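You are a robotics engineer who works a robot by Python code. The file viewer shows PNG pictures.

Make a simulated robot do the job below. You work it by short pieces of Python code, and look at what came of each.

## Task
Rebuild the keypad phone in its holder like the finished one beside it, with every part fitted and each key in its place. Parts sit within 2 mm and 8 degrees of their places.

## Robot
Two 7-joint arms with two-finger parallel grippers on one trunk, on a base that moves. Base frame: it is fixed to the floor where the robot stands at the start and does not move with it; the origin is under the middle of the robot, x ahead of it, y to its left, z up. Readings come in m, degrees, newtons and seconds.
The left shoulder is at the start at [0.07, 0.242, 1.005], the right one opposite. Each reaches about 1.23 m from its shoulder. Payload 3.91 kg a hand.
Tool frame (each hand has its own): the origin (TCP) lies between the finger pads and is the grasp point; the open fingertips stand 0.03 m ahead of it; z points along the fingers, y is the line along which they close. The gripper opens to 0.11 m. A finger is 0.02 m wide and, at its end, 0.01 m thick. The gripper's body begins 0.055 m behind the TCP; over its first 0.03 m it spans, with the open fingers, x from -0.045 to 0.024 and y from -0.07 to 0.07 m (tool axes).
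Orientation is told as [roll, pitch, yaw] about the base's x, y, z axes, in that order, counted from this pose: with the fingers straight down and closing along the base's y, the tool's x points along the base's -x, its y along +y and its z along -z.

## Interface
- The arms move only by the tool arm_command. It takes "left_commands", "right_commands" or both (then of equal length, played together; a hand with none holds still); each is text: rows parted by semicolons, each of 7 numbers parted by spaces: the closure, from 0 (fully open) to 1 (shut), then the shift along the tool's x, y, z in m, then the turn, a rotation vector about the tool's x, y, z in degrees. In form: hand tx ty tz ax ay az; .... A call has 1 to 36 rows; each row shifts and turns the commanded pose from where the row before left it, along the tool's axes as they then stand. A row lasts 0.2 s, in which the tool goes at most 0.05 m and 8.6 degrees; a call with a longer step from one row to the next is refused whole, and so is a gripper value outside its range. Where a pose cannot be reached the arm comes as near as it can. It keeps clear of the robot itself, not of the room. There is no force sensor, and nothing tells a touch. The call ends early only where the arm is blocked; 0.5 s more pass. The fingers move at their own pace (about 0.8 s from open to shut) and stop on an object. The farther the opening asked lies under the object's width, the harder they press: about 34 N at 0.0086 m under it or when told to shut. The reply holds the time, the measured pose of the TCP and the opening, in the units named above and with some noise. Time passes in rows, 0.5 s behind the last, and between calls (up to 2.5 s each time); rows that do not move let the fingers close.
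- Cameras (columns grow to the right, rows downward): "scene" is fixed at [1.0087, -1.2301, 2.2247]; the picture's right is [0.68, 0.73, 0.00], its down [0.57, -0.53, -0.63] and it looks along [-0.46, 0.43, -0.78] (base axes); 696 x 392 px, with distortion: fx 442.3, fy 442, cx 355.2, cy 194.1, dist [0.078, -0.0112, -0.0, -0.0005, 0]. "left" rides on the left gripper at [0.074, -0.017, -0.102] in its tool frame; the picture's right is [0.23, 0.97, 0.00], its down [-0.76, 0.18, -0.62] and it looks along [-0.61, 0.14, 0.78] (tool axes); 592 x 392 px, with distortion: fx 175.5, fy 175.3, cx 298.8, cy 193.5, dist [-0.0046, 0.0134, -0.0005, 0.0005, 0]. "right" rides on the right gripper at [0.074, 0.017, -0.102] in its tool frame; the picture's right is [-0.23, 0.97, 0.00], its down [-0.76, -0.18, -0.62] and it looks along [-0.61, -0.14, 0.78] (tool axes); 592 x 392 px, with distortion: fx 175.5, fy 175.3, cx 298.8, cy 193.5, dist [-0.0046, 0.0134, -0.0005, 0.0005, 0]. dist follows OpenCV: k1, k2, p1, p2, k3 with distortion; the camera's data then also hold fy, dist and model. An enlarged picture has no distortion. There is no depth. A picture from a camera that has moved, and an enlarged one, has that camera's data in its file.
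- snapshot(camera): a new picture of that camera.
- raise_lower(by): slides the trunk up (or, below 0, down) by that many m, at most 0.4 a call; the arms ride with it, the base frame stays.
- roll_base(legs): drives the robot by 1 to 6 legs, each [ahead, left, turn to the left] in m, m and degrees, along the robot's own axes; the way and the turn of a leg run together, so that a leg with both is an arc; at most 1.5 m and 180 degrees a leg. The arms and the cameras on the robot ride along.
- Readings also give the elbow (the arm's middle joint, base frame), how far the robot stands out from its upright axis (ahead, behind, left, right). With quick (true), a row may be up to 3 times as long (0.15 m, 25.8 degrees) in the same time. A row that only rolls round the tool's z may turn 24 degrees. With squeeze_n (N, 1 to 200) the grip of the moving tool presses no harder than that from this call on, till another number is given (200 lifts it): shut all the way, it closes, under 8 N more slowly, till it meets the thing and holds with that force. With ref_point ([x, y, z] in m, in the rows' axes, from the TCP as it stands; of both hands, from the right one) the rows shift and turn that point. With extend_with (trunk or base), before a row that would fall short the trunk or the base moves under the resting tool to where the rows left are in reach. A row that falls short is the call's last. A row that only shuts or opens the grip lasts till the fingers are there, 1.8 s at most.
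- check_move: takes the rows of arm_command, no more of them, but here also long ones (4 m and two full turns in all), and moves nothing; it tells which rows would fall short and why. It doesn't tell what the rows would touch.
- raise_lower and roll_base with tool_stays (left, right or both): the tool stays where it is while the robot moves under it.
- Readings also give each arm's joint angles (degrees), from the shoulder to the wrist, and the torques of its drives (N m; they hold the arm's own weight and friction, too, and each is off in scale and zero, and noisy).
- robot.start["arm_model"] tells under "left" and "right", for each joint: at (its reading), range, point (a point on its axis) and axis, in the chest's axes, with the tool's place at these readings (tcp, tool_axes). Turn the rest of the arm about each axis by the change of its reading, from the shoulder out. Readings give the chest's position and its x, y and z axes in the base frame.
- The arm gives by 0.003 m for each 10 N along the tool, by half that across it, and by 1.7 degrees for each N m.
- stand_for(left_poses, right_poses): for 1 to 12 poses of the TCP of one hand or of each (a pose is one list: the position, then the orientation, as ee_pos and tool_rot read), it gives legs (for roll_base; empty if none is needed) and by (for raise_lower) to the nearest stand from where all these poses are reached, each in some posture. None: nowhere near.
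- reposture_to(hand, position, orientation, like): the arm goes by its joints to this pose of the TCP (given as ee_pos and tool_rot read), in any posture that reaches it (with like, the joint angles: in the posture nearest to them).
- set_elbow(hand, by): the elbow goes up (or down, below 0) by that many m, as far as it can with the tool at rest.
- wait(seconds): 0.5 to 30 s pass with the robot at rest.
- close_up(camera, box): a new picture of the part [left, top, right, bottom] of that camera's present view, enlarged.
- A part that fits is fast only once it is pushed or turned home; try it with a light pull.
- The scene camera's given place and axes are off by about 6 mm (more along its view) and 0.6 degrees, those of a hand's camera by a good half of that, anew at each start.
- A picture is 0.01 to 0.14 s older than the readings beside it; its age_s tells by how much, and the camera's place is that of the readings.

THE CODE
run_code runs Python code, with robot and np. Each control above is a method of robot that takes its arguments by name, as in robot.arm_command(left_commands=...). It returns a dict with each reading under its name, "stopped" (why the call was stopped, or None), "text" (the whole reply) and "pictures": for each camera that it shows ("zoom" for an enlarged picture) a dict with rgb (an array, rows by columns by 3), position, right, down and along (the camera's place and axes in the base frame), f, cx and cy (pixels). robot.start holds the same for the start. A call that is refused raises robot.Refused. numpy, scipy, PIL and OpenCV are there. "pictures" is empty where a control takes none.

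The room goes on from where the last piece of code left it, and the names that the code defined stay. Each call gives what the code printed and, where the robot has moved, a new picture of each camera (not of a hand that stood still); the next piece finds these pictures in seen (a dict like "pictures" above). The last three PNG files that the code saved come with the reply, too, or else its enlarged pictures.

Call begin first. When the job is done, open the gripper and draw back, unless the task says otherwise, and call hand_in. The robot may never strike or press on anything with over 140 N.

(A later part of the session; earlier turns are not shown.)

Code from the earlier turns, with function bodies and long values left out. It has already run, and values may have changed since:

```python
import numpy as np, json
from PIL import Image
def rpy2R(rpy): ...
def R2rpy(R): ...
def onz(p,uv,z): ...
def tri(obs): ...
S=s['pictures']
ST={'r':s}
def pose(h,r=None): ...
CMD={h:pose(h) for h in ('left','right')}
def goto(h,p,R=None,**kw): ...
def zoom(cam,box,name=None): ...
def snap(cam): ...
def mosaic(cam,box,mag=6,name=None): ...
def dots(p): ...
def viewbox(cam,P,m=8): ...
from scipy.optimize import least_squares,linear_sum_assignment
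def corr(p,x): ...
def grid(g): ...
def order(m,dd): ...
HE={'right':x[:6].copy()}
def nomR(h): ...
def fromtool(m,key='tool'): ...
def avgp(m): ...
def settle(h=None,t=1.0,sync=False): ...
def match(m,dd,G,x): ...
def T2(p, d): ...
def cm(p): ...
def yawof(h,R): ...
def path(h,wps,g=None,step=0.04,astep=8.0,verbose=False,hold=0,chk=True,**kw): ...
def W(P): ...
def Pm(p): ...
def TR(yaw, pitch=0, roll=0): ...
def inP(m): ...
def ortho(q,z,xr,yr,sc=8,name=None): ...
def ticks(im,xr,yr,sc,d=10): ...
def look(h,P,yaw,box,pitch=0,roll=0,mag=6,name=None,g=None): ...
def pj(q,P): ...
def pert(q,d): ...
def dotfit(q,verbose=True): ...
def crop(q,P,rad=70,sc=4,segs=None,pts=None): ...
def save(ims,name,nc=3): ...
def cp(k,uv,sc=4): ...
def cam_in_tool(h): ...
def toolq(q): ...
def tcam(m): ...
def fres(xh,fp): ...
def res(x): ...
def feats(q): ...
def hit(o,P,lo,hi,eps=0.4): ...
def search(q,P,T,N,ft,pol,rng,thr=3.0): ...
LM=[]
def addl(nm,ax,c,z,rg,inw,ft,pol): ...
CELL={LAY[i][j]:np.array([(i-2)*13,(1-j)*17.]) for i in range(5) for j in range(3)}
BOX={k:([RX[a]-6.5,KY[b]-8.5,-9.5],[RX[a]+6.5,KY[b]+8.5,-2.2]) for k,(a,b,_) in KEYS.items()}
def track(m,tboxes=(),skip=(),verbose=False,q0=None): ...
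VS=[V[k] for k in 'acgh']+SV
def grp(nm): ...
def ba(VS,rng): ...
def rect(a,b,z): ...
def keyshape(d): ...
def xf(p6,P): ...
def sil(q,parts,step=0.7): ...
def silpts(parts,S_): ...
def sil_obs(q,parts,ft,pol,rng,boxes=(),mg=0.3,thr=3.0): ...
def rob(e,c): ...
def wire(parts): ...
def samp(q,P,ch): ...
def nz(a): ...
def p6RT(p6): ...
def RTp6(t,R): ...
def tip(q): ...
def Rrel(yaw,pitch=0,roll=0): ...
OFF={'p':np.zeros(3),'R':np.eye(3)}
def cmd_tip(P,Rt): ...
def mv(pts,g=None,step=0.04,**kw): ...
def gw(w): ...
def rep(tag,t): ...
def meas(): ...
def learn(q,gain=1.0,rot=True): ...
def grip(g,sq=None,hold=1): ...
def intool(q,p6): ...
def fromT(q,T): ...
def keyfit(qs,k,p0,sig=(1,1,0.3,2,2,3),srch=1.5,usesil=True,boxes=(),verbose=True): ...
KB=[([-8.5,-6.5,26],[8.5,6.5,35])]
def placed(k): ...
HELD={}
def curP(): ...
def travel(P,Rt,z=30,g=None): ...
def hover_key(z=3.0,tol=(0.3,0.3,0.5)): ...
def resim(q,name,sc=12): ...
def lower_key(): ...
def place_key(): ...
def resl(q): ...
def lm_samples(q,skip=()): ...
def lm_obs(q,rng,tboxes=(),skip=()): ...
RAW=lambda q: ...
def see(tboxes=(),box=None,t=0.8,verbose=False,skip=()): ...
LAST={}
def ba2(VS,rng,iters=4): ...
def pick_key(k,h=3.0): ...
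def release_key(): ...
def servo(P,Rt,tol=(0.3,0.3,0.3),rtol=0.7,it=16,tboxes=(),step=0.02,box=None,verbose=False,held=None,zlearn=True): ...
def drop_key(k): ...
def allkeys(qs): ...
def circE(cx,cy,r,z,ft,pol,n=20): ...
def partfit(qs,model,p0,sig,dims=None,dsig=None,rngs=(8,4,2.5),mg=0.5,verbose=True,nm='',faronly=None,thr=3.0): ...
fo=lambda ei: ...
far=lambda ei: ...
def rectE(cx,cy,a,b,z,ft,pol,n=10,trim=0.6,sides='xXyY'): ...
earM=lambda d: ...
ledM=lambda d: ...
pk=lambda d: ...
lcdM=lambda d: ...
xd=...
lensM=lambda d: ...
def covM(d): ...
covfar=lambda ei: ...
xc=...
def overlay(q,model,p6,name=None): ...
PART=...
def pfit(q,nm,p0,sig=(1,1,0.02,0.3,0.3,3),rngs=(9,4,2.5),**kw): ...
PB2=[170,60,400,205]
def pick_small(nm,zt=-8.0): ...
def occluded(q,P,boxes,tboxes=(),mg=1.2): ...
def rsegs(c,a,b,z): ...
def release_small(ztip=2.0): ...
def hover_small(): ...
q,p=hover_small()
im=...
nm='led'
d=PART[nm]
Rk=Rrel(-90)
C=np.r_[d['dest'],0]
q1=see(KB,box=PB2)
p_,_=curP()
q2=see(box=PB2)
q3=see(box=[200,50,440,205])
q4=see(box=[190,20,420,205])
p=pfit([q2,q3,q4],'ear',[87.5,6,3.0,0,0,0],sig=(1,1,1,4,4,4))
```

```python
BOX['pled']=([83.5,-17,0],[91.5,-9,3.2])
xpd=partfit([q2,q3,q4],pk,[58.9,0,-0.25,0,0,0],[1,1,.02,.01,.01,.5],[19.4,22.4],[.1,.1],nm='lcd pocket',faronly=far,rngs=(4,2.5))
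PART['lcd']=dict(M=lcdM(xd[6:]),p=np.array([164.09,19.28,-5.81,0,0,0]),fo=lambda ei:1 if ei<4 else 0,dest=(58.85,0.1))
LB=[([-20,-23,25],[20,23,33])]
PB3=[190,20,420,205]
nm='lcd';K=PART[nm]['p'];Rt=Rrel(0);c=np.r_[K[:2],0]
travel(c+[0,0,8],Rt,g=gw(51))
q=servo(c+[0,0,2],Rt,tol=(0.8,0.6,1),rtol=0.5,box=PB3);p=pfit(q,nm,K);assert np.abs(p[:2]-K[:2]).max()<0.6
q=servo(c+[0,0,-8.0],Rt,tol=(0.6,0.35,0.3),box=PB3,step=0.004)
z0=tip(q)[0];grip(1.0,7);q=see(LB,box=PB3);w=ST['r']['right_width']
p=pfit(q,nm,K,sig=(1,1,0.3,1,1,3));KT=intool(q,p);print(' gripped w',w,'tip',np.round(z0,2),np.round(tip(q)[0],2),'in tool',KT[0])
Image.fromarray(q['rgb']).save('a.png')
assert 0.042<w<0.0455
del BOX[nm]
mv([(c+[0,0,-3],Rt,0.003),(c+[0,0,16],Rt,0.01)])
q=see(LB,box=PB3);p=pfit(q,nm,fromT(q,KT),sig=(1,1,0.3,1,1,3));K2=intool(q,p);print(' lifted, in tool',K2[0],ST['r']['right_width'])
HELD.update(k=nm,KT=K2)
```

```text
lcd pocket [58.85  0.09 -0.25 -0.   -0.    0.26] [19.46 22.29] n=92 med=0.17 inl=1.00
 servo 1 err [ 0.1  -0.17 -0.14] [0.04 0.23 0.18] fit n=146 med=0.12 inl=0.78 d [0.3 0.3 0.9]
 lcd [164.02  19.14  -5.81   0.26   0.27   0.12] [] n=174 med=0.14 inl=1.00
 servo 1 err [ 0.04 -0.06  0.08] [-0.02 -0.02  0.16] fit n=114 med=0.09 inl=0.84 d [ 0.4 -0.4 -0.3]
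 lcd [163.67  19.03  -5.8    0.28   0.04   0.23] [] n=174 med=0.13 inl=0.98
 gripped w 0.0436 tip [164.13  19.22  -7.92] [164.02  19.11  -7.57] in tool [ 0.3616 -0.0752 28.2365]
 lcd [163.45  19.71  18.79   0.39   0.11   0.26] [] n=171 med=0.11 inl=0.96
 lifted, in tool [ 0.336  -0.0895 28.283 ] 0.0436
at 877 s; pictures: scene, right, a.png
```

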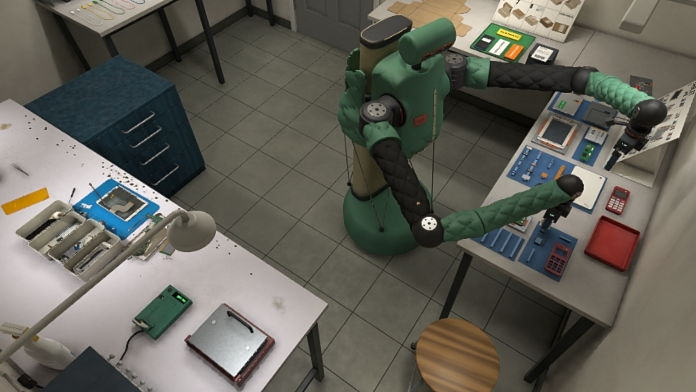

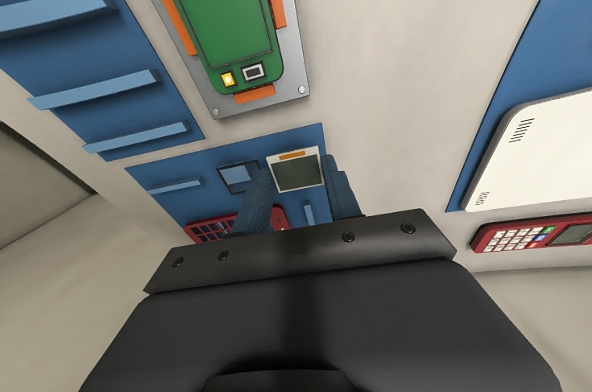

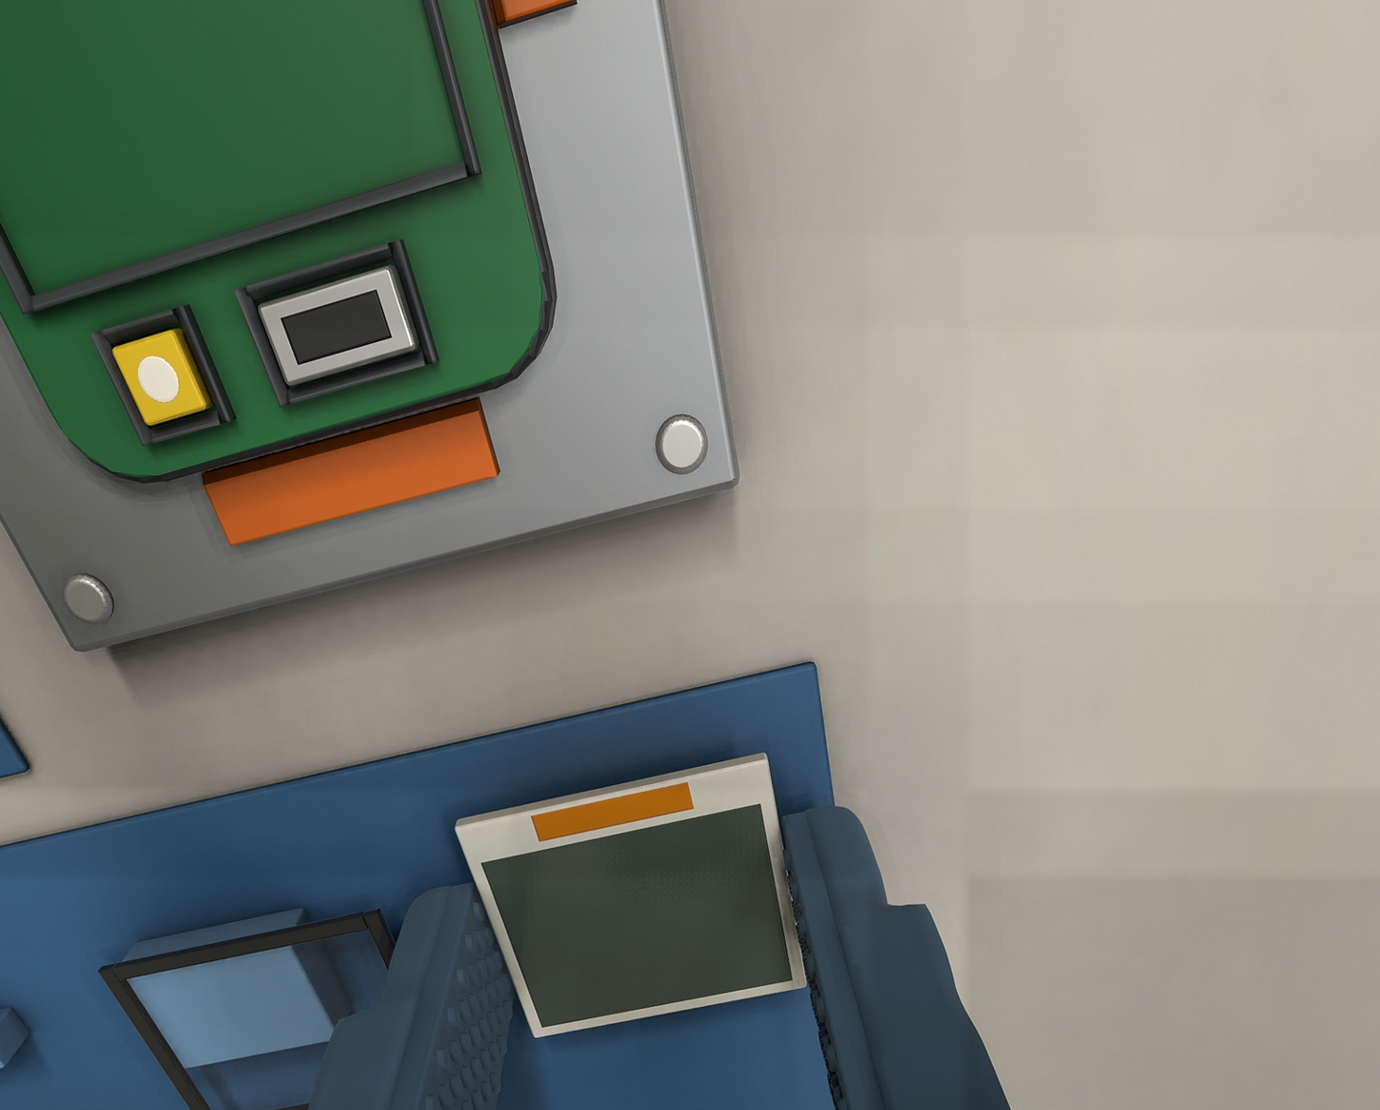

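```python
PB3=[140,10,380,205]
C=np.r_[PART[nm]['dest'],0];KT=HELD['KT']
travel(C+[0,0,20],Rt)
q=servo(C+[0,0,12],Rt,tol=(0.7,0.7,0.8),rtol=0.5,held=KT[0],tboxes=LB,box=PB3)
p=pfit(q,nm,fromT(q,KT),sig=(1,1,0.3,1,1,3));KT=HELD['KT']=intool(q,p)
q=servo(C+[0,0,3.2+30-KT[0][2]],Rt,tol=(0.3,0.3,0.45),held=KT[0],tboxes=LB,box=PB3,step=0.002)
p=pfit(q,nm,fromT(q,KT),sig=(1,1,0.3,1,1,3));print(' tip',tip(q)[0])
save([crop(q,p[:3],260,2,rsegs(C,20.5,23.5,1.85))],'a.png',1)
```

```text
servo 1 err [ 0.1  -0.03  0.37] [-0.2   0.28  0.09] fit n=496 med=0.24 inl=0.89 d [0.5 0.7 1.3]
 lcd [58.87  0.06 12.45  0.15  0.08  0.12] [] n=164 med=0.13 inl=0.99
 servo 4 err [ 0.12 -0.02 -0.19] [-0.14  0.25  0.15] fit n=424 med=0.21 inl=0.92 d [-0.1  0.9  0.1]
 lcd [58.96  0.08  4.82  0.21  0.05  0.18] [] n=168 med=0.13 inl=0.98
 tip [59.3835  0.1666  3.0065]
at 887 s; pictures: scene, right, a.png
```

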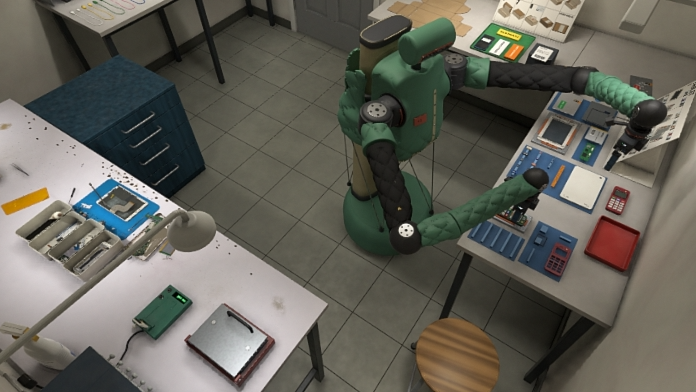

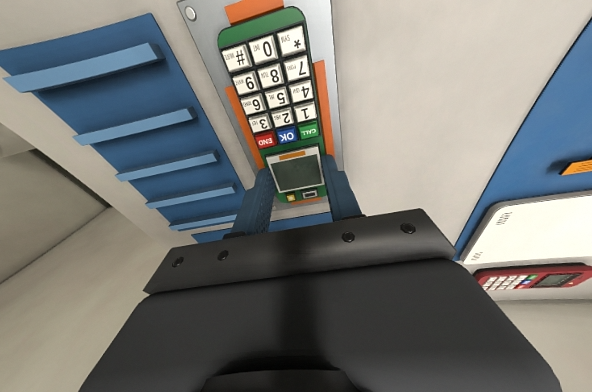

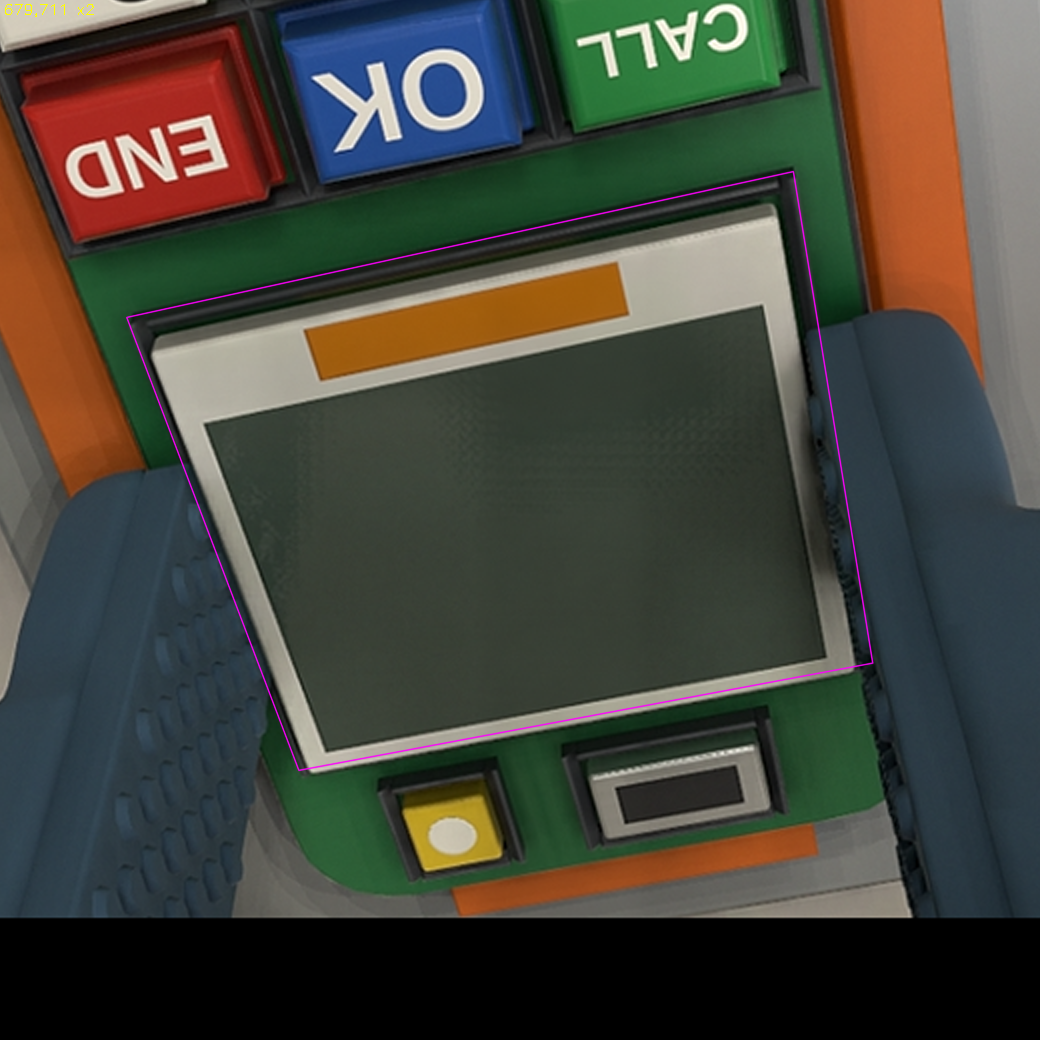

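```python
grip(gw(50));p_,_=curP()
mv([(p_+[0,0,6],Rt,0.003),(p_+[0,0,25],Rt,0.01)]);BOX['plcd']=([39.5,-22.4,0],[78.3,22.4,3.2])
q2=see(box=PB3,verbose=True)
mv([([55,-30,40],Rrel(-90))],g=0.0);q3=see(box=[170,20,430,205],verbose=True)
p=pfit([q2,q3],nm,np.r_[C[:2],3.1,0,0,0],sig=(1,1,1,3,3,3))
xr=(-55,110);yr=(-45,45)
Image.fromarray(np.hstack([ticks(ortho(q,3,xr,yr,5),xr,yr,5) for q in (q2,q3)])).save('a.png')
print(Pm([0.914,0.33,0.81]),pose('left')[0])
```

```text
track n=612 med=0.19 inl=0.89 [-0.29  0.44 -0.24 -0.06 -0.14 -0.06]
track n=542 med=0.20 inl=0.89 [ 0.26  0.42 -0.19 -0.12  0.02 -0.06]
 lcd [59.1   0.04  3.03  0.06  0.14  0.22] [] n=346 med=0.14 inl=1.00
[354.7316 341.2984 -10.5342] [0.8437 0.208  1.0831]
at 893 s; pictures: scene, right, a.png
```

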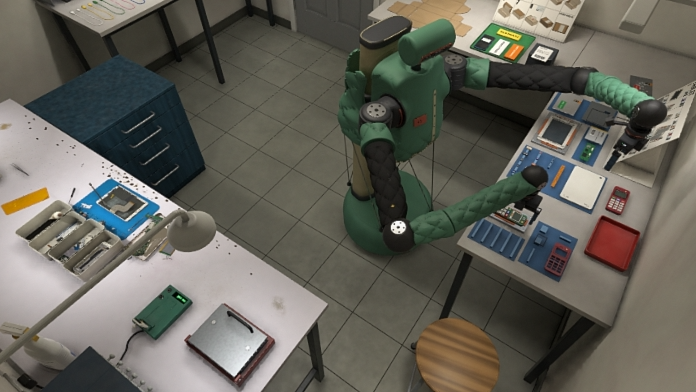

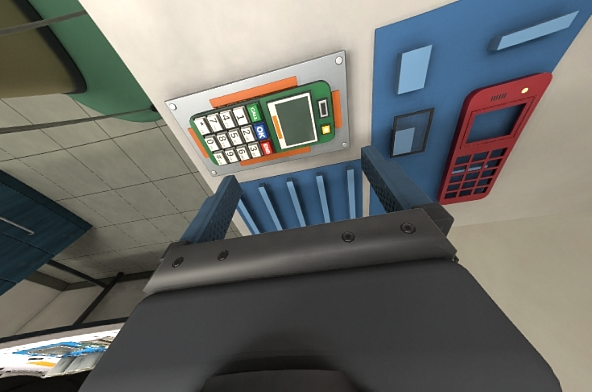

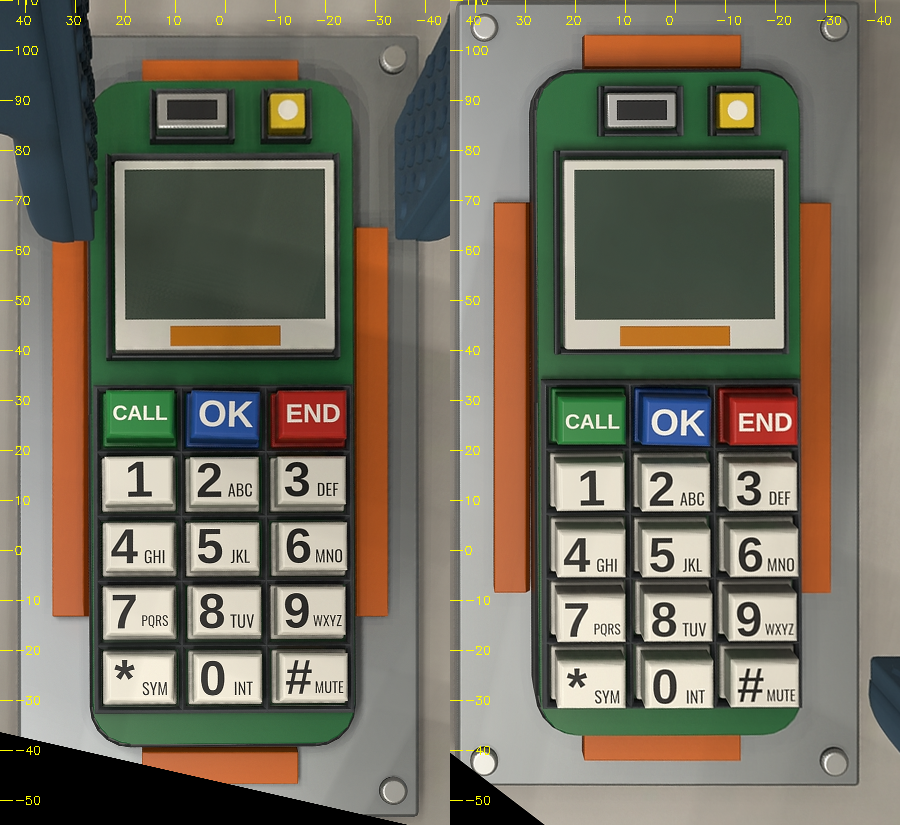

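```python
pl=snap('left')
for nm_,uv,z in[('phone',(338,148),0.815),('phone top',(369,148),0.815),('stand base',(420,100),0.80),('stand base2',(392,180),0.80),('wall',(330,192),0.80)]: P=onz(pl,uv,z);print(nm_,P,Pm(P))
print(tri([(pl,(478,271)),(S['scene'],(608,170))]),tri([(pl,(421,99)),(S['scene'],(609,171))]))
zoom('scene',[560,70,696,250],'a.png');Image.fromarray(pl['rgb']).save('b.png')
```

```text
phone [0.9105 0.3126 0.815 ] [347.4043 325.1367  -5.5342]
phone top [0.8949 0.3799 0.815 ] [347.3069 394.2013  -5.5342]
stand base [0.7865 0.4377 0.8   ] [254.7026 474.8406 -20.5342]
stand base2 [0.9683 0.4886 0.8   ] [443.2347 483.6817 -20.5342]
wall [1.0433 0.3429 0.8   ] [483.5909 324.8278 -20.5342]
(array([0.8098, 0.1553, 1.1251]), [0.0781, 0.0781]) (array([0.7951, 0.475 , 0.7502]), [0.0094, 0.0094])
at 893 s; pictures: a.png, b.png
```

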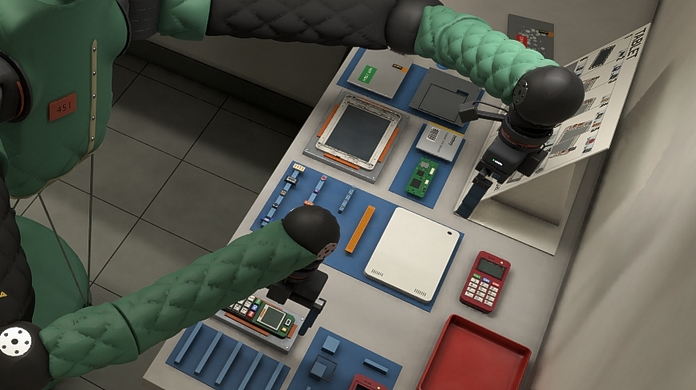

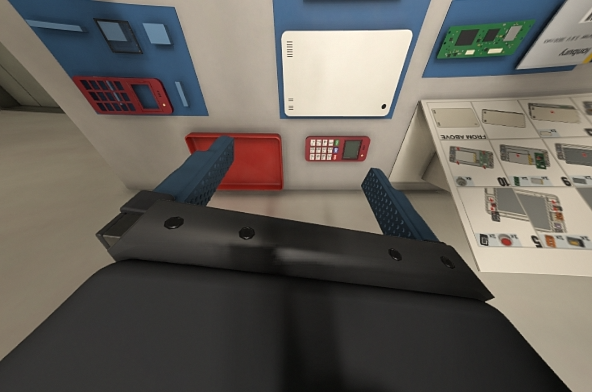

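```python
HE['left']=np.zeros(6);CMD['left']=pose('left')
LV=[]
for pos in([0.84,0.23,0.96],[0.93,0.25,0.96]):
    goto('left',pos,rpy2R([0,0,13]),step=0.025);settle(t=1.0)
    b=viewbox('left',[W([347+a,325+b,-5]) for a in(-35,35) for b in(-75,75)],5)
    LV.append(mosaic('left',b,6));print(b,ST['r']['left_elbow'])
Image.fromarray(LV[0]['rgb']).resize(tuple(2*np.array(LV[0]['rgb'].shape[1::-1])),Image.BICUBIC).save('a.png')
Image.fromarray(LV[1]['rgb']).resize(tuple(2*np.array(LV[1]['rgb'].shape[1::-1])),Image.BICUBIC).save('b.png')
```

```text
[np.float64(273.46473814030634), np.float64(151.78213007955867), np.float64(379.3369914094224), np.float64(210.53904666353242)] [0.4917, 0.5806, 1.0544]
[np.float64(283.24736069734354), np.float64(84.08278521177087), np.float64(413.007539937041), np.float64(168.2561893723839)] [0.5236, 0.5334, 1.0622]
at 899 s; pictures: scene, left, a.png, b.png
```

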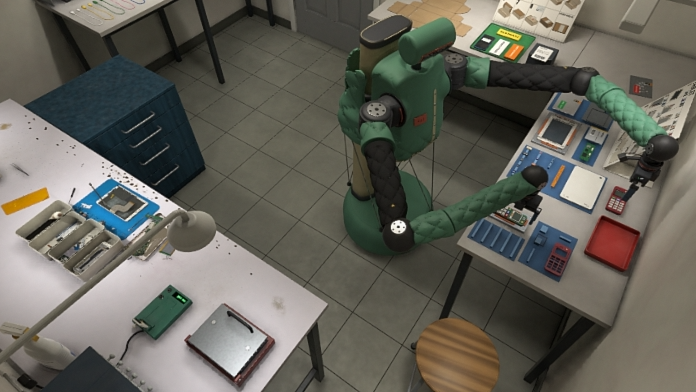

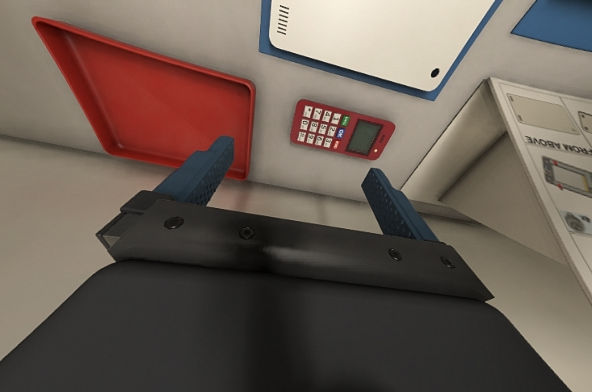

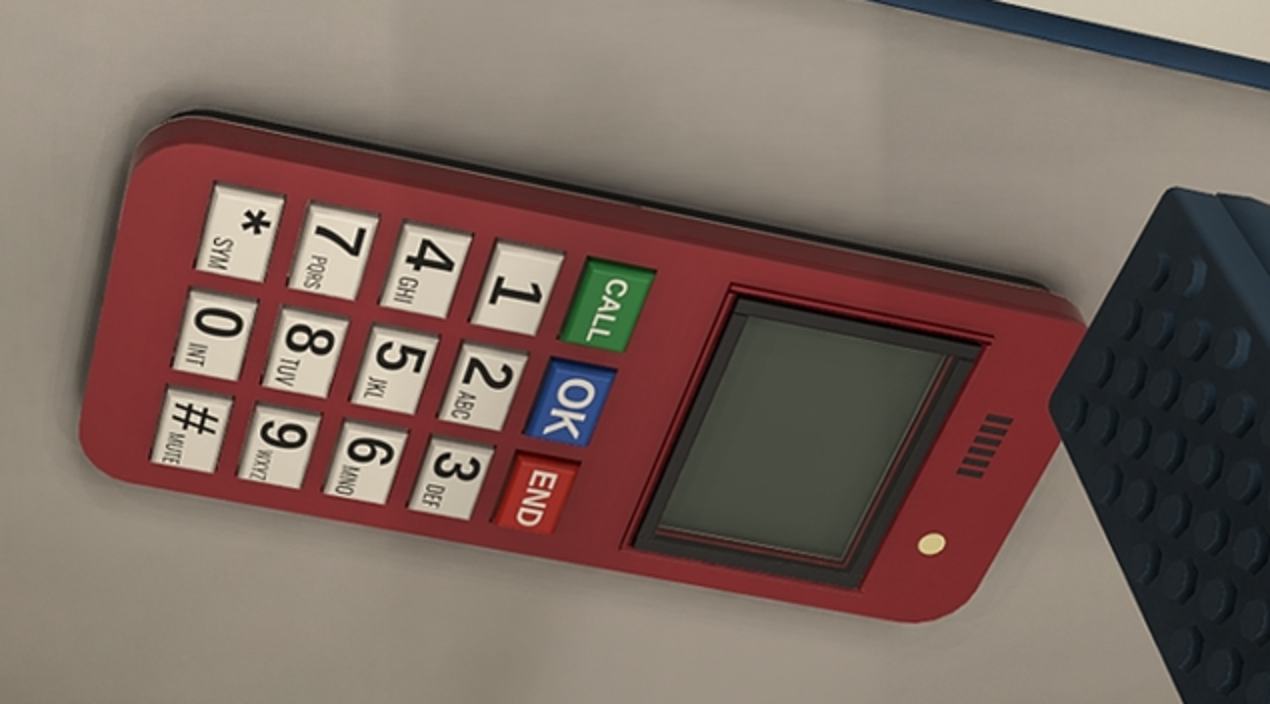

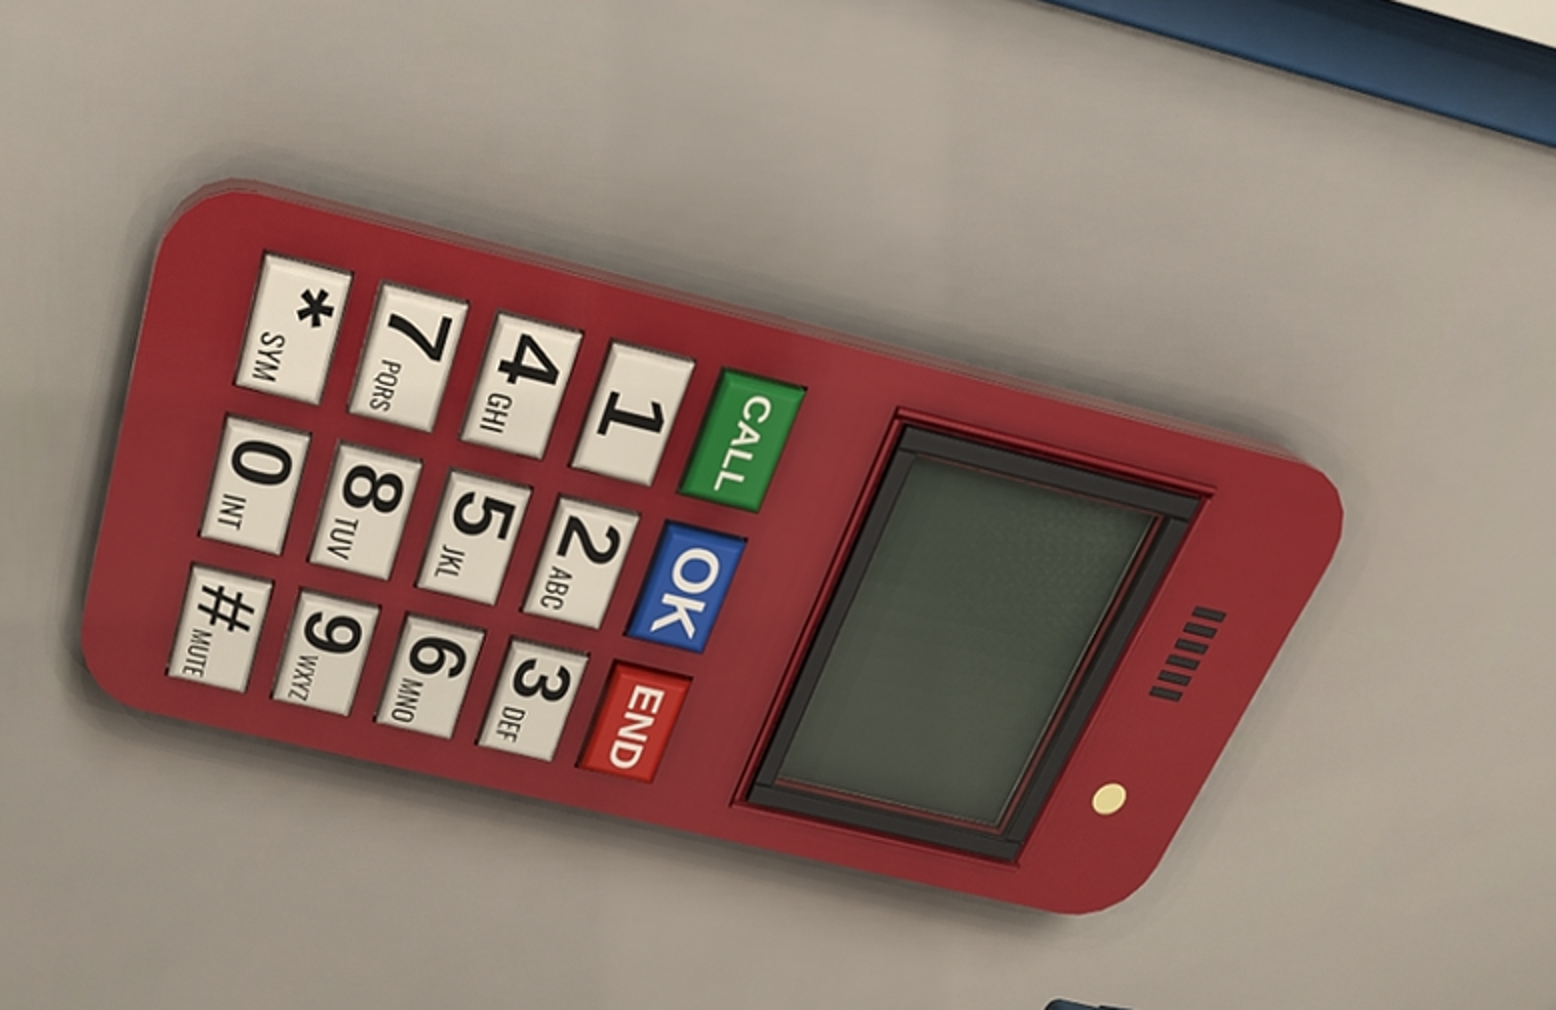

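```python
goto('left',[0.80,0.25,1.08],rpy2R([0,0,5]),step=0.025)
CD=np.array([70.05,29.03,-28,5.08,7.06,33.02,15,20,59.55,-13,1.95])
def covM2(d):
    E=rectE(0,0,d[0],d[1],0,'RG',1,(40,14),12)
    E+=circE(d[8],d[9],d[10],0,'G',1)
    for i in range(5):
        for j in range(3): E+=rectE(d[2]+(i-2)*13,(1-j)*17,d[3],d[4],0,'R',0,4,1.5)
    return E
def relcam(q,p6):
    t,R=p6RT(p6);q=dict(q);q['position']=R.T@(q['position']-t)
    for k in('right','down','along'): q[k]=R.T@q[k]
    return q
import itertools
LQ=[]
man=[{(59.55,-13):(931,544),(-59.08,24.06):(214,181),(-59.08,-24.06):(151,461),(3.08,24.06):(657,269),(3.08,-24.06):(552,536)},
     {(59.55,-13):(1108,798),(-59.08,24.06):(265,250),(-59.08,-24.06):(165,674),(3.08,24.06):(807,387),(3.08,-24.06):(656,783)}]
for m,mp in zip(LV,man):
    q=inP(m);P=np.array([[a,b,0] for a,b in mp]);U=np.array(list(mp.values()))/2-0.25
    p0=np.array([347,325,-4,0,0,90.])
    p=least_squares(lambda p:np.r_[(pj(q,xf(p,P))-U).ravel(),(p[3:5])/0.3],p0).x;print(p)
    p=partfit(q,covM2(CD)[:5],p,[2,2,2,.3,.3,1],faronly=lambda ei:1 if ei<4 else 0,rngs=(3,2),mg=-0.5)
    p=least_squares(lambda p_:np.r_[(pj(q,xf(p_,P))-U).ravel(),(p_-p)/[.1,.1,.3,.2,.2,.2]],p).x;print(p,(pj(q,xf(p,P))-U).ravel())
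    LQ.append(relcam(q,p))
_occ=occluded
occluded=lambda q,P,*a,**k:np.zeros(len(P),bool)
for k in('5','1','3','*','#','OK'):
    C=np.r_[CELL[k]-[28,0],-6];p,c=keyfit(LQ,k,np.r_[C,0,0,0],sig=(1,1,2,.1,.1,1),usesil=False,verbose=False);print(k,'top above cover',round(p[2]+6.4,2),np.round(p[:2]-C[:2],2),c)
lensI=rectE(0,0,15.51,20.55,0,'G',1,20)
p=partfit(LQ,rectE(0,0,18.05,23.05,0,'RG',-1,20),[33,0,1.5,0,0,0],[1,1,2,.1,.1,.1],rngs=(4,2),faronly=lambda ei:1,nm='lens')
occluded=_occ
xr=(0,72);yr=(-32,32)
save([ticks(ortho(q,0,xr,yr,10),xr,yr,10,5) for q in LQ],'a.png',2)
```

```text
[351.1605 321.8502  -4.7088  -0.1438  -0.0648  89.9924]
  [351.16 322.08  -4.95  -0.13  -0.07  89.87] [] n=64 med=0.03 inl=1.00
[351.198  322.0101  -4.8665  -0.1944  -0.0514  89.9478] [ 0.157  -0.1414  0.8056  0.0214 -0.3915 -0.2662  0.5857  0.6596  1.095  -1.0403]
[351.2992 321.3036  -4.4672   0.0013  -0.0371  90.0426]
  [351.26 321.22  -4.17   0.02  -0.03  89.97] [] n=74 med=0.03 inl=1.00
[351.2474 321.2311  -4.2269   0.028   -0.0217  90.0185] [ 0.4798 -0.0619 -0.16   -0.5364  0.6138  0.5686  0.4932 -0.0333 -1.86    0.3257]
5 top above cover 1.36 [-0.09 -0.18] 0.946
1 top above cover 1.41 [-0.04 -0.02] 0.978
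3 top above cover 1.34 [-0.13 -0.02] 0.958
* top above cover 1.33 [-0.28 -0.15] 0.944
# top above cover 1.4 [-0.19 -0.23] 0.942
OK top above cover 1.33 [ 0.1  -0.11] 0.973
 lens [33.25 -0.27  1.14  0.   -0.   -0.01] [] n=80 med=0.04 inl=1.00
at 901 s; pictures: scene, left, a.png
```

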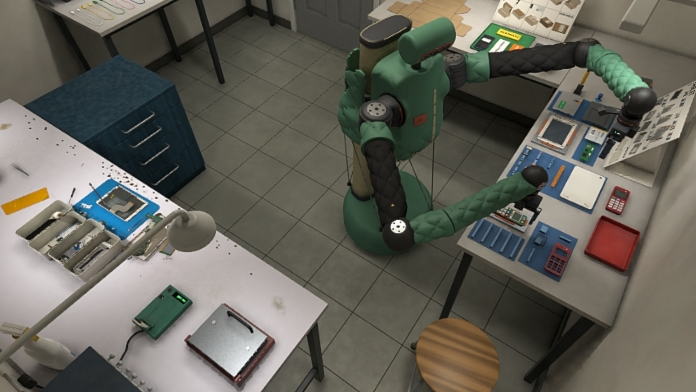

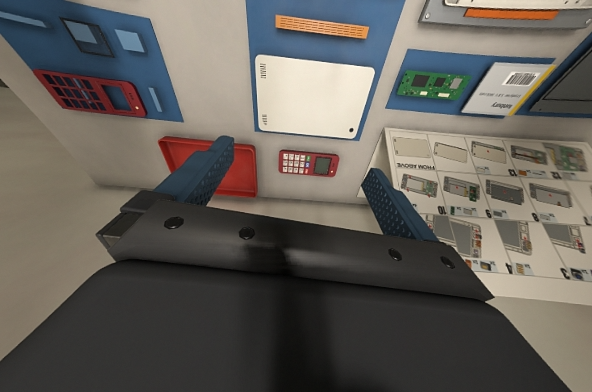

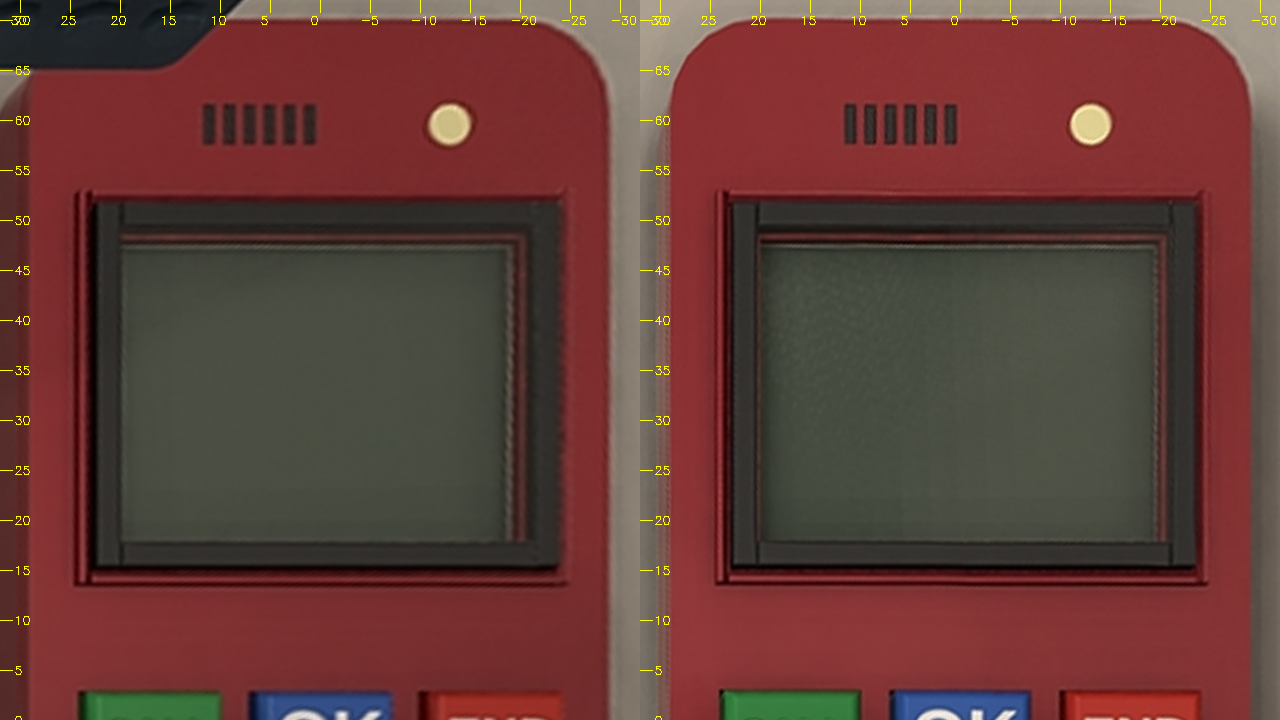

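```python
for l in LM:
    if l['nm'].startswith(('gs','pcb')): l['off']=True
_lms=lm_samples
def lm_samples(q,skip=()): return _lms(q,tuple(skip)+('gs','pcb','dot'))
CH=[]
for P,yaw in [([20,-35,45],-90),([-5,0,55],-180),([30,0,55],-180)]:
    mv([(P,Rrel(yaw))],g=0.0);CH.append(see(box=[170,10,450,210],verbose=True))
CH.append(track(q2));CH.append(track(q3))
pcbM=lambda d:rectE(0,0,d[0],d[1],0,'G',1,(40,14),11)
def pcbM(d):
    E=rectE(0,0,d[0],d[1],0,'G',1,(40,14),11)
    return [(P[m],T[m],N[m],ft,pol) for (P,T,N,ft,pol),m in zip(E,[slice(None),slice(None),slice(23,None),slice(23,None)])]
xb=partfit(CH,pcbM,[28,0,-0.25,0,0,0],[1,1,.3,.01,.01,1],[67.5,26.7],[.3,.3],nm='pcb now',rngs=(4,2.5))
xb0=partfit([track(m) for m in VS],pcbM,[28,0,-0.25,0,0,0],[1,1,.3,.01,.01,1],[67.5,26.7],[.3,.3],nm='pcb at start',rngs=(4,2.5))
KR=allkeys(CH[:4])
print(np.mean([KR[k][:3]-np.r_[CELL[k],0] for k in KR],0))
```

```text
track n=570 med=0.11 inl=1.00 [-0.59  0.85  0.31 -0.06  0.15 -0.06]
track n=537 med=0.20 inl=0.98 [ 0.33 -0.55  0.92  0.01 -0.06 -0.07]
track n=646 med=0.17 inl=1.00 [-0.26  0.25 -0.29  0.05 -0.   -0.09]
 pcb now [28.37  0.23 -0.28  0.   -0.    0.28] [67.39 26.67] n=275 med=0.40 inl=0.72
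 pcb at start [28.17  0.04 -0.07 -0.   -0.   -0.03] [67.46 26.65] n=369 med=0.44 inl=0.86
CALL  [ 0.52 -0.12 -0.13 -0.36 -0.81 -0.  ] -0.046
OK    [ 0.54  0.26 -0.18 -0.03 -0.23 -1.16] -0.023
END   [ 0.52  0.17 -0.15  0.28 -1.1   0.07] -0.106
1     [ 0.56  0.66 -0.22  3.65  0.25 -0.54] -0.276
2     [ 0.26  0.38 -0.25  0.25  0.02  0.35] -0.073
3     [ 0.52  0.36 -0.16  0.13  0.02  0.24] -0.134
4     [ 0.17 -0.11 -0.42 -0.29  0.53  0.21] -0.195
5     [ 0.41  0.24 -0.31 -0.1  -0.03  0.48] -0.082
6     [ 0.47 -0.12 -0.21 -0.45 -0.17  0.7 ] -0.043
7     [ 0.36  0.12 -0.37 -0.45 -0.32  0.62] -0.24
8     [ 0.69 -0.18 -0.31 -0.73 -0.29  0.74] -0.037
9     [ 0.8   0.1  -0.24 -0.52  0.16  0.53] -0.151
*     [ 0.32 -0.03 -0.44 -0.21  0.37  0.53] -0.302
0     [ 0.38 -0.29 -0.37 -0.64 -0.34  0.61] -0.059
#     [ 0.76 -0.27 -0.37 -0.12  0.12  0.16] -0.106
[ 0.485   0.0784 -0.2762]
at 908 s; pictures: scene, right, 5320_zoom.png, 5321_zoom.png, 5322_zoom.png
```

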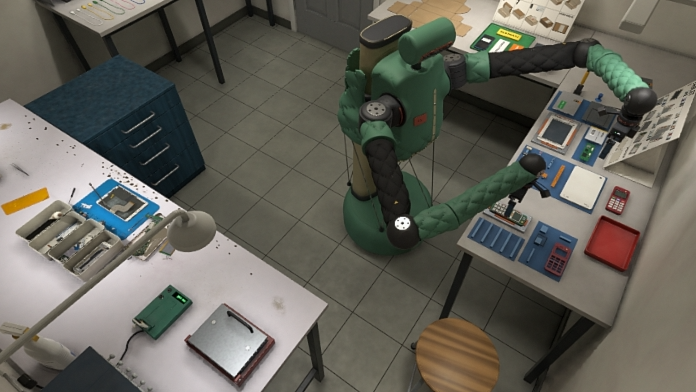

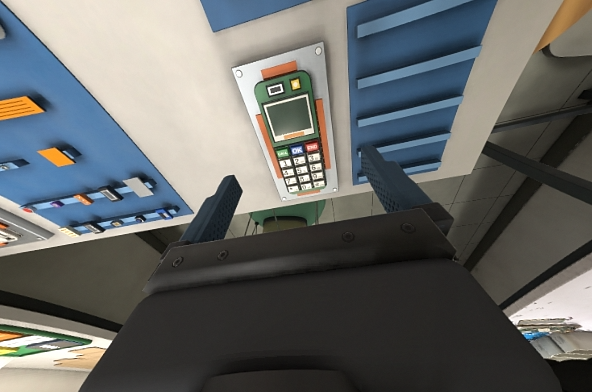

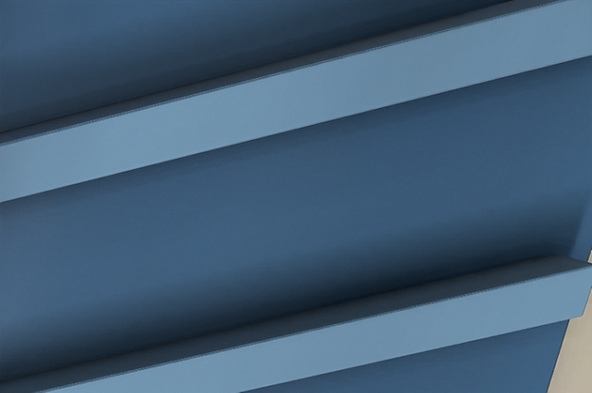

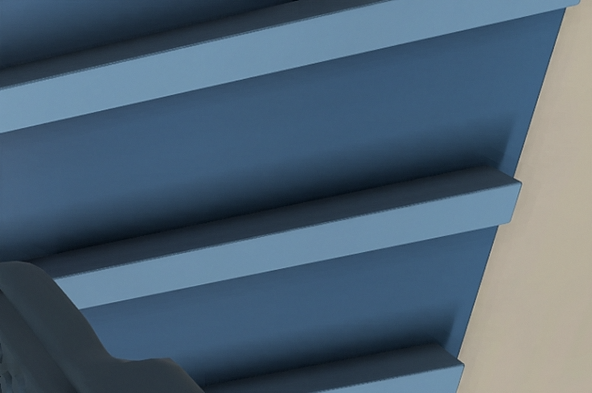

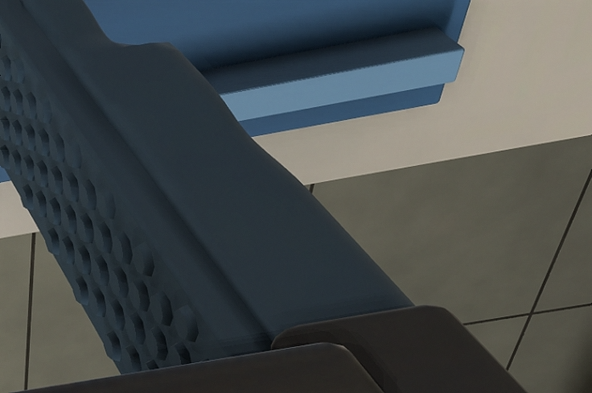

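```python
CH=CH[:3]
for q in CH+[q2,q3]:
    xb=partfit(q,pcbM([67.46,26.65]),[28.2,0,-0.1,0,0,0],[1,1,.01,.01,.01,1],nm='pcb',rngs=(6,4,2.5))
    ps=np.array([keyfit(q,k,np.r_[CELL[k],-0.28,0,0,0],sig=(1,1,.01,.1,.1,3),usesil=False,verbose=False)[0][:2]-CELL[k] for k in('1','5','9','*','OK')]);print('   keys',ps.mean(0))
KR=allkeys(CH)
print(np.mean([KR[k][:3]-np.r_[CELL[k],0] for k in KR],0))
xr=(-55,110);yr=(-45,45)
Image.fromarray(np.hstack([ticks(ortho(q,-0.25,xr,yr,6),xr,yr,6) for q in CH])).save('a.png')
```

```text
pcb [28.51  0.38 -0.1  -0.   -0.    0.17] [] n=62 med=0.32 inl=0.79
   keys [0.5861 0.1995]
 pcb [28.33  0.17 -0.1  -0.   -0.    0.34] [] n=61 med=0.18 inl=0.72
   keys [0.5048 0.1598]
 pcb [28.3   0.19 -0.1  -0.   -0.    0.3 ] [] n=61 med=0.21 inl=0.85
   keys [0.5286 0.1758]
 pcb [28.28  0.24 -0.1  -0.   -0.    0.21] [] n=54 med=0.32 inl=0.76
   keys [0.5528 0.1264]
 pcb [28.52  0.37 -0.1  -0.   -0.    0.58] [] n=62 med=0.56 inl=0.82
   keys [0.5531 0.2301]
CALL  [ 0.46 -0.14 -0.13 -0.49 -0.22  0.12] 0.969
OK    [ 0.51  0.29 -0.19  0.28  0.06 -1.21] 0.979
END   [ 0.45  0.16 -0.16  0.12 -0.5   0.23] 0.982
1     [ 0.58  0.25 -0.24 -0.03 -0.11  0.78] 0.992
2     [ 0.26  0.39 -0.25  0.34  0.02  0.3 ] 0.971
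3     [ 0.52  0.35 -0.16  0.    0.02  0.29] 0.989
4     [ 0.19 -0.06 -0.38  0.21  0.59  0.02] 0.987
5     [ 0.41  0.26 -0.31  0.16 -0.02  0.31] 0.98
6     [ 0.47 -0.1  -0.21 -0.22 -0.21  0.46] 0.989
7     [ 0.36  0.15 -0.37 -0.16 -0.36  0.46] 0.982
8     [ 0.69 -0.15 -0.31 -0.5  -0.32  0.53] 0.985
9     [ 0.82  0.12 -0.21 -0.38  0.09  0.45] 0.991
*     [ 0.35  0.02 -0.43  0.3   0.11  0.18] 0.983
0     [ 0.39 -0.28 -0.37 -0.47 -0.46  0.41] 0.987
#     [ 0.75 -0.27 -0.38 -0.11  0.14  0.12] 0.983
[ 0.4805  0.0665 -0.2734]
at 908 s; pictures: a.png
```

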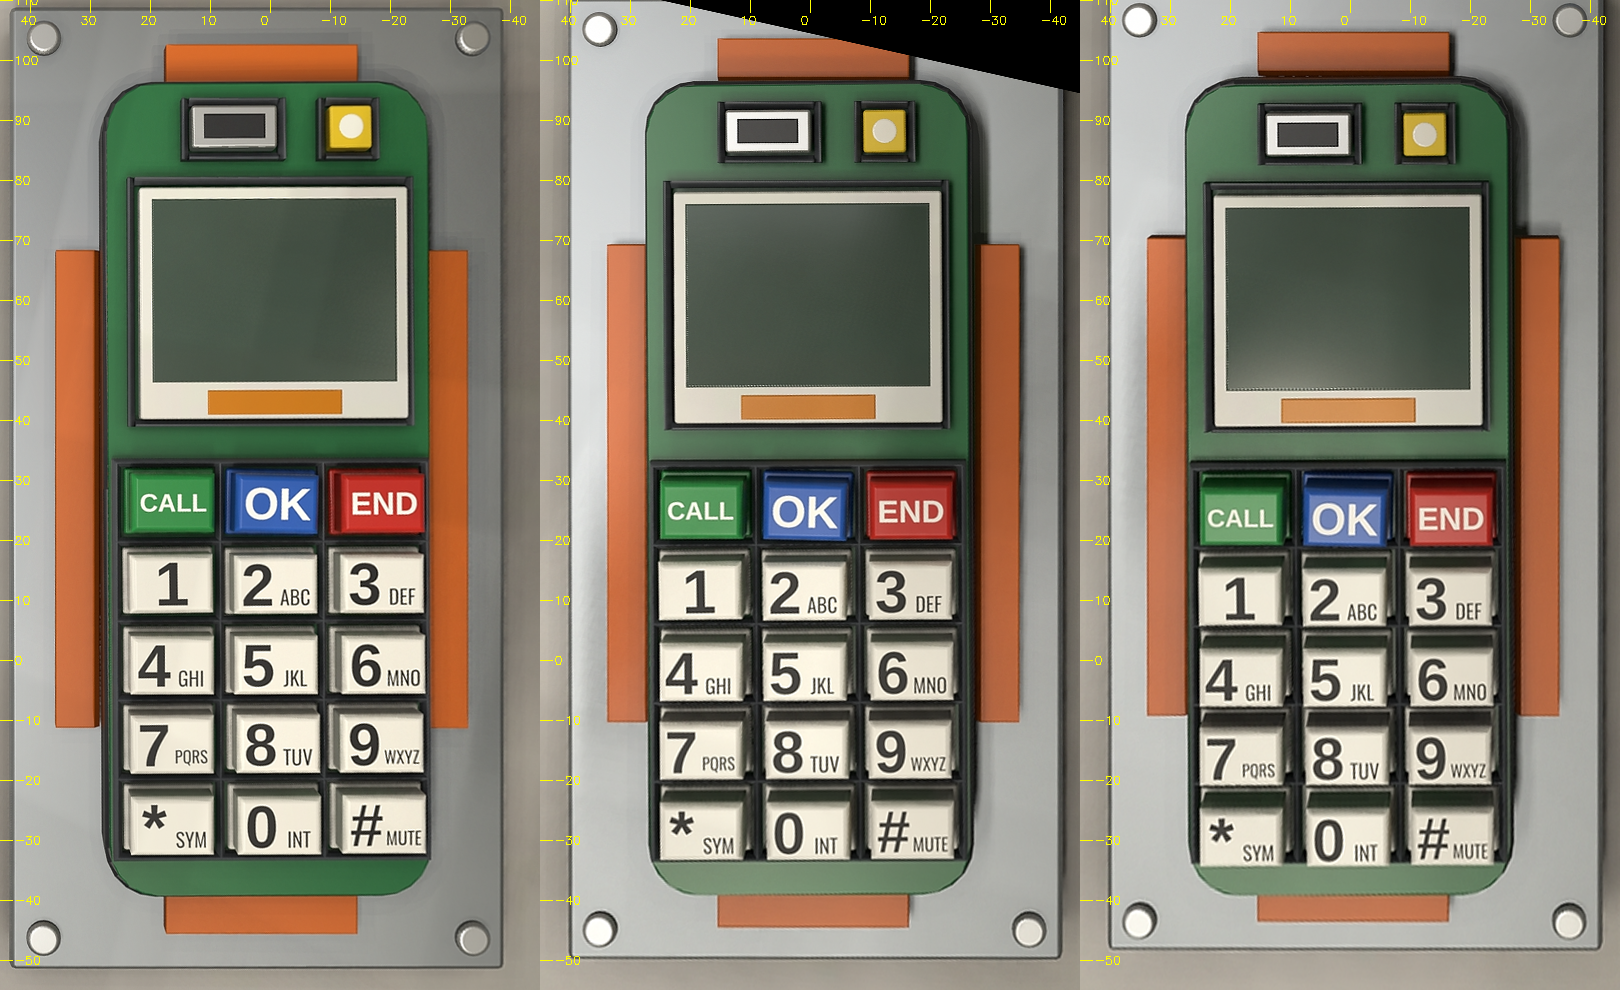

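```python
CMOD=covM(CD)
PART['cov']=dict(M=CMOD,p=xc[:6].copy(),fo=covfar)
K=PART['cov']['p'];Rc=p6RT(K)[1];Rt=Rc@Rrel(-180);print(R2rpy(Rt))
CB=[150,10,420,215]
G=xf(K,[[0,0,-6.0]])[0];print(G)
travel(G+[0,0,22],Rt,z=35,g=gw(68))
q=servo(G+[0,0,14],Rt,tol=(0.8,0.8,1),rtol=0.45,box=CB);p=pfit(q,'cov',K,sig=(1,1,1,1,1,1))
assert np.abs(p[:3]-K[:3]).max()<0.8
q=servo(G,Rt,tol=(0.4,0.7,0.5),box=CB,step=0.004)
Image.fromarray(q['rgb']).save('a.png')
```

```text
[ -0.1265  -2.4052 -89.5721]
[254.0041 -84.9769 -14.4822]
 servo 1 err [0.23 0.59 0.44] [-0.36  0.39  0.26] fit n=261 med=0.12 inl=0.98 d [1.  0.  0.4]
 cov [254.02 -84.61  -8.46   0.     2.47  90.46] [] n=208 med=0.07 inl=1.00
 servo 1 err [ 0.04 -0.14 -0.26] [-0.31  0.42  0.25] fit n=131 med=0.16 inl=1.00 d [0.4 0.7 0.3]
at 917 s; pictures: scene, right, a.png
```

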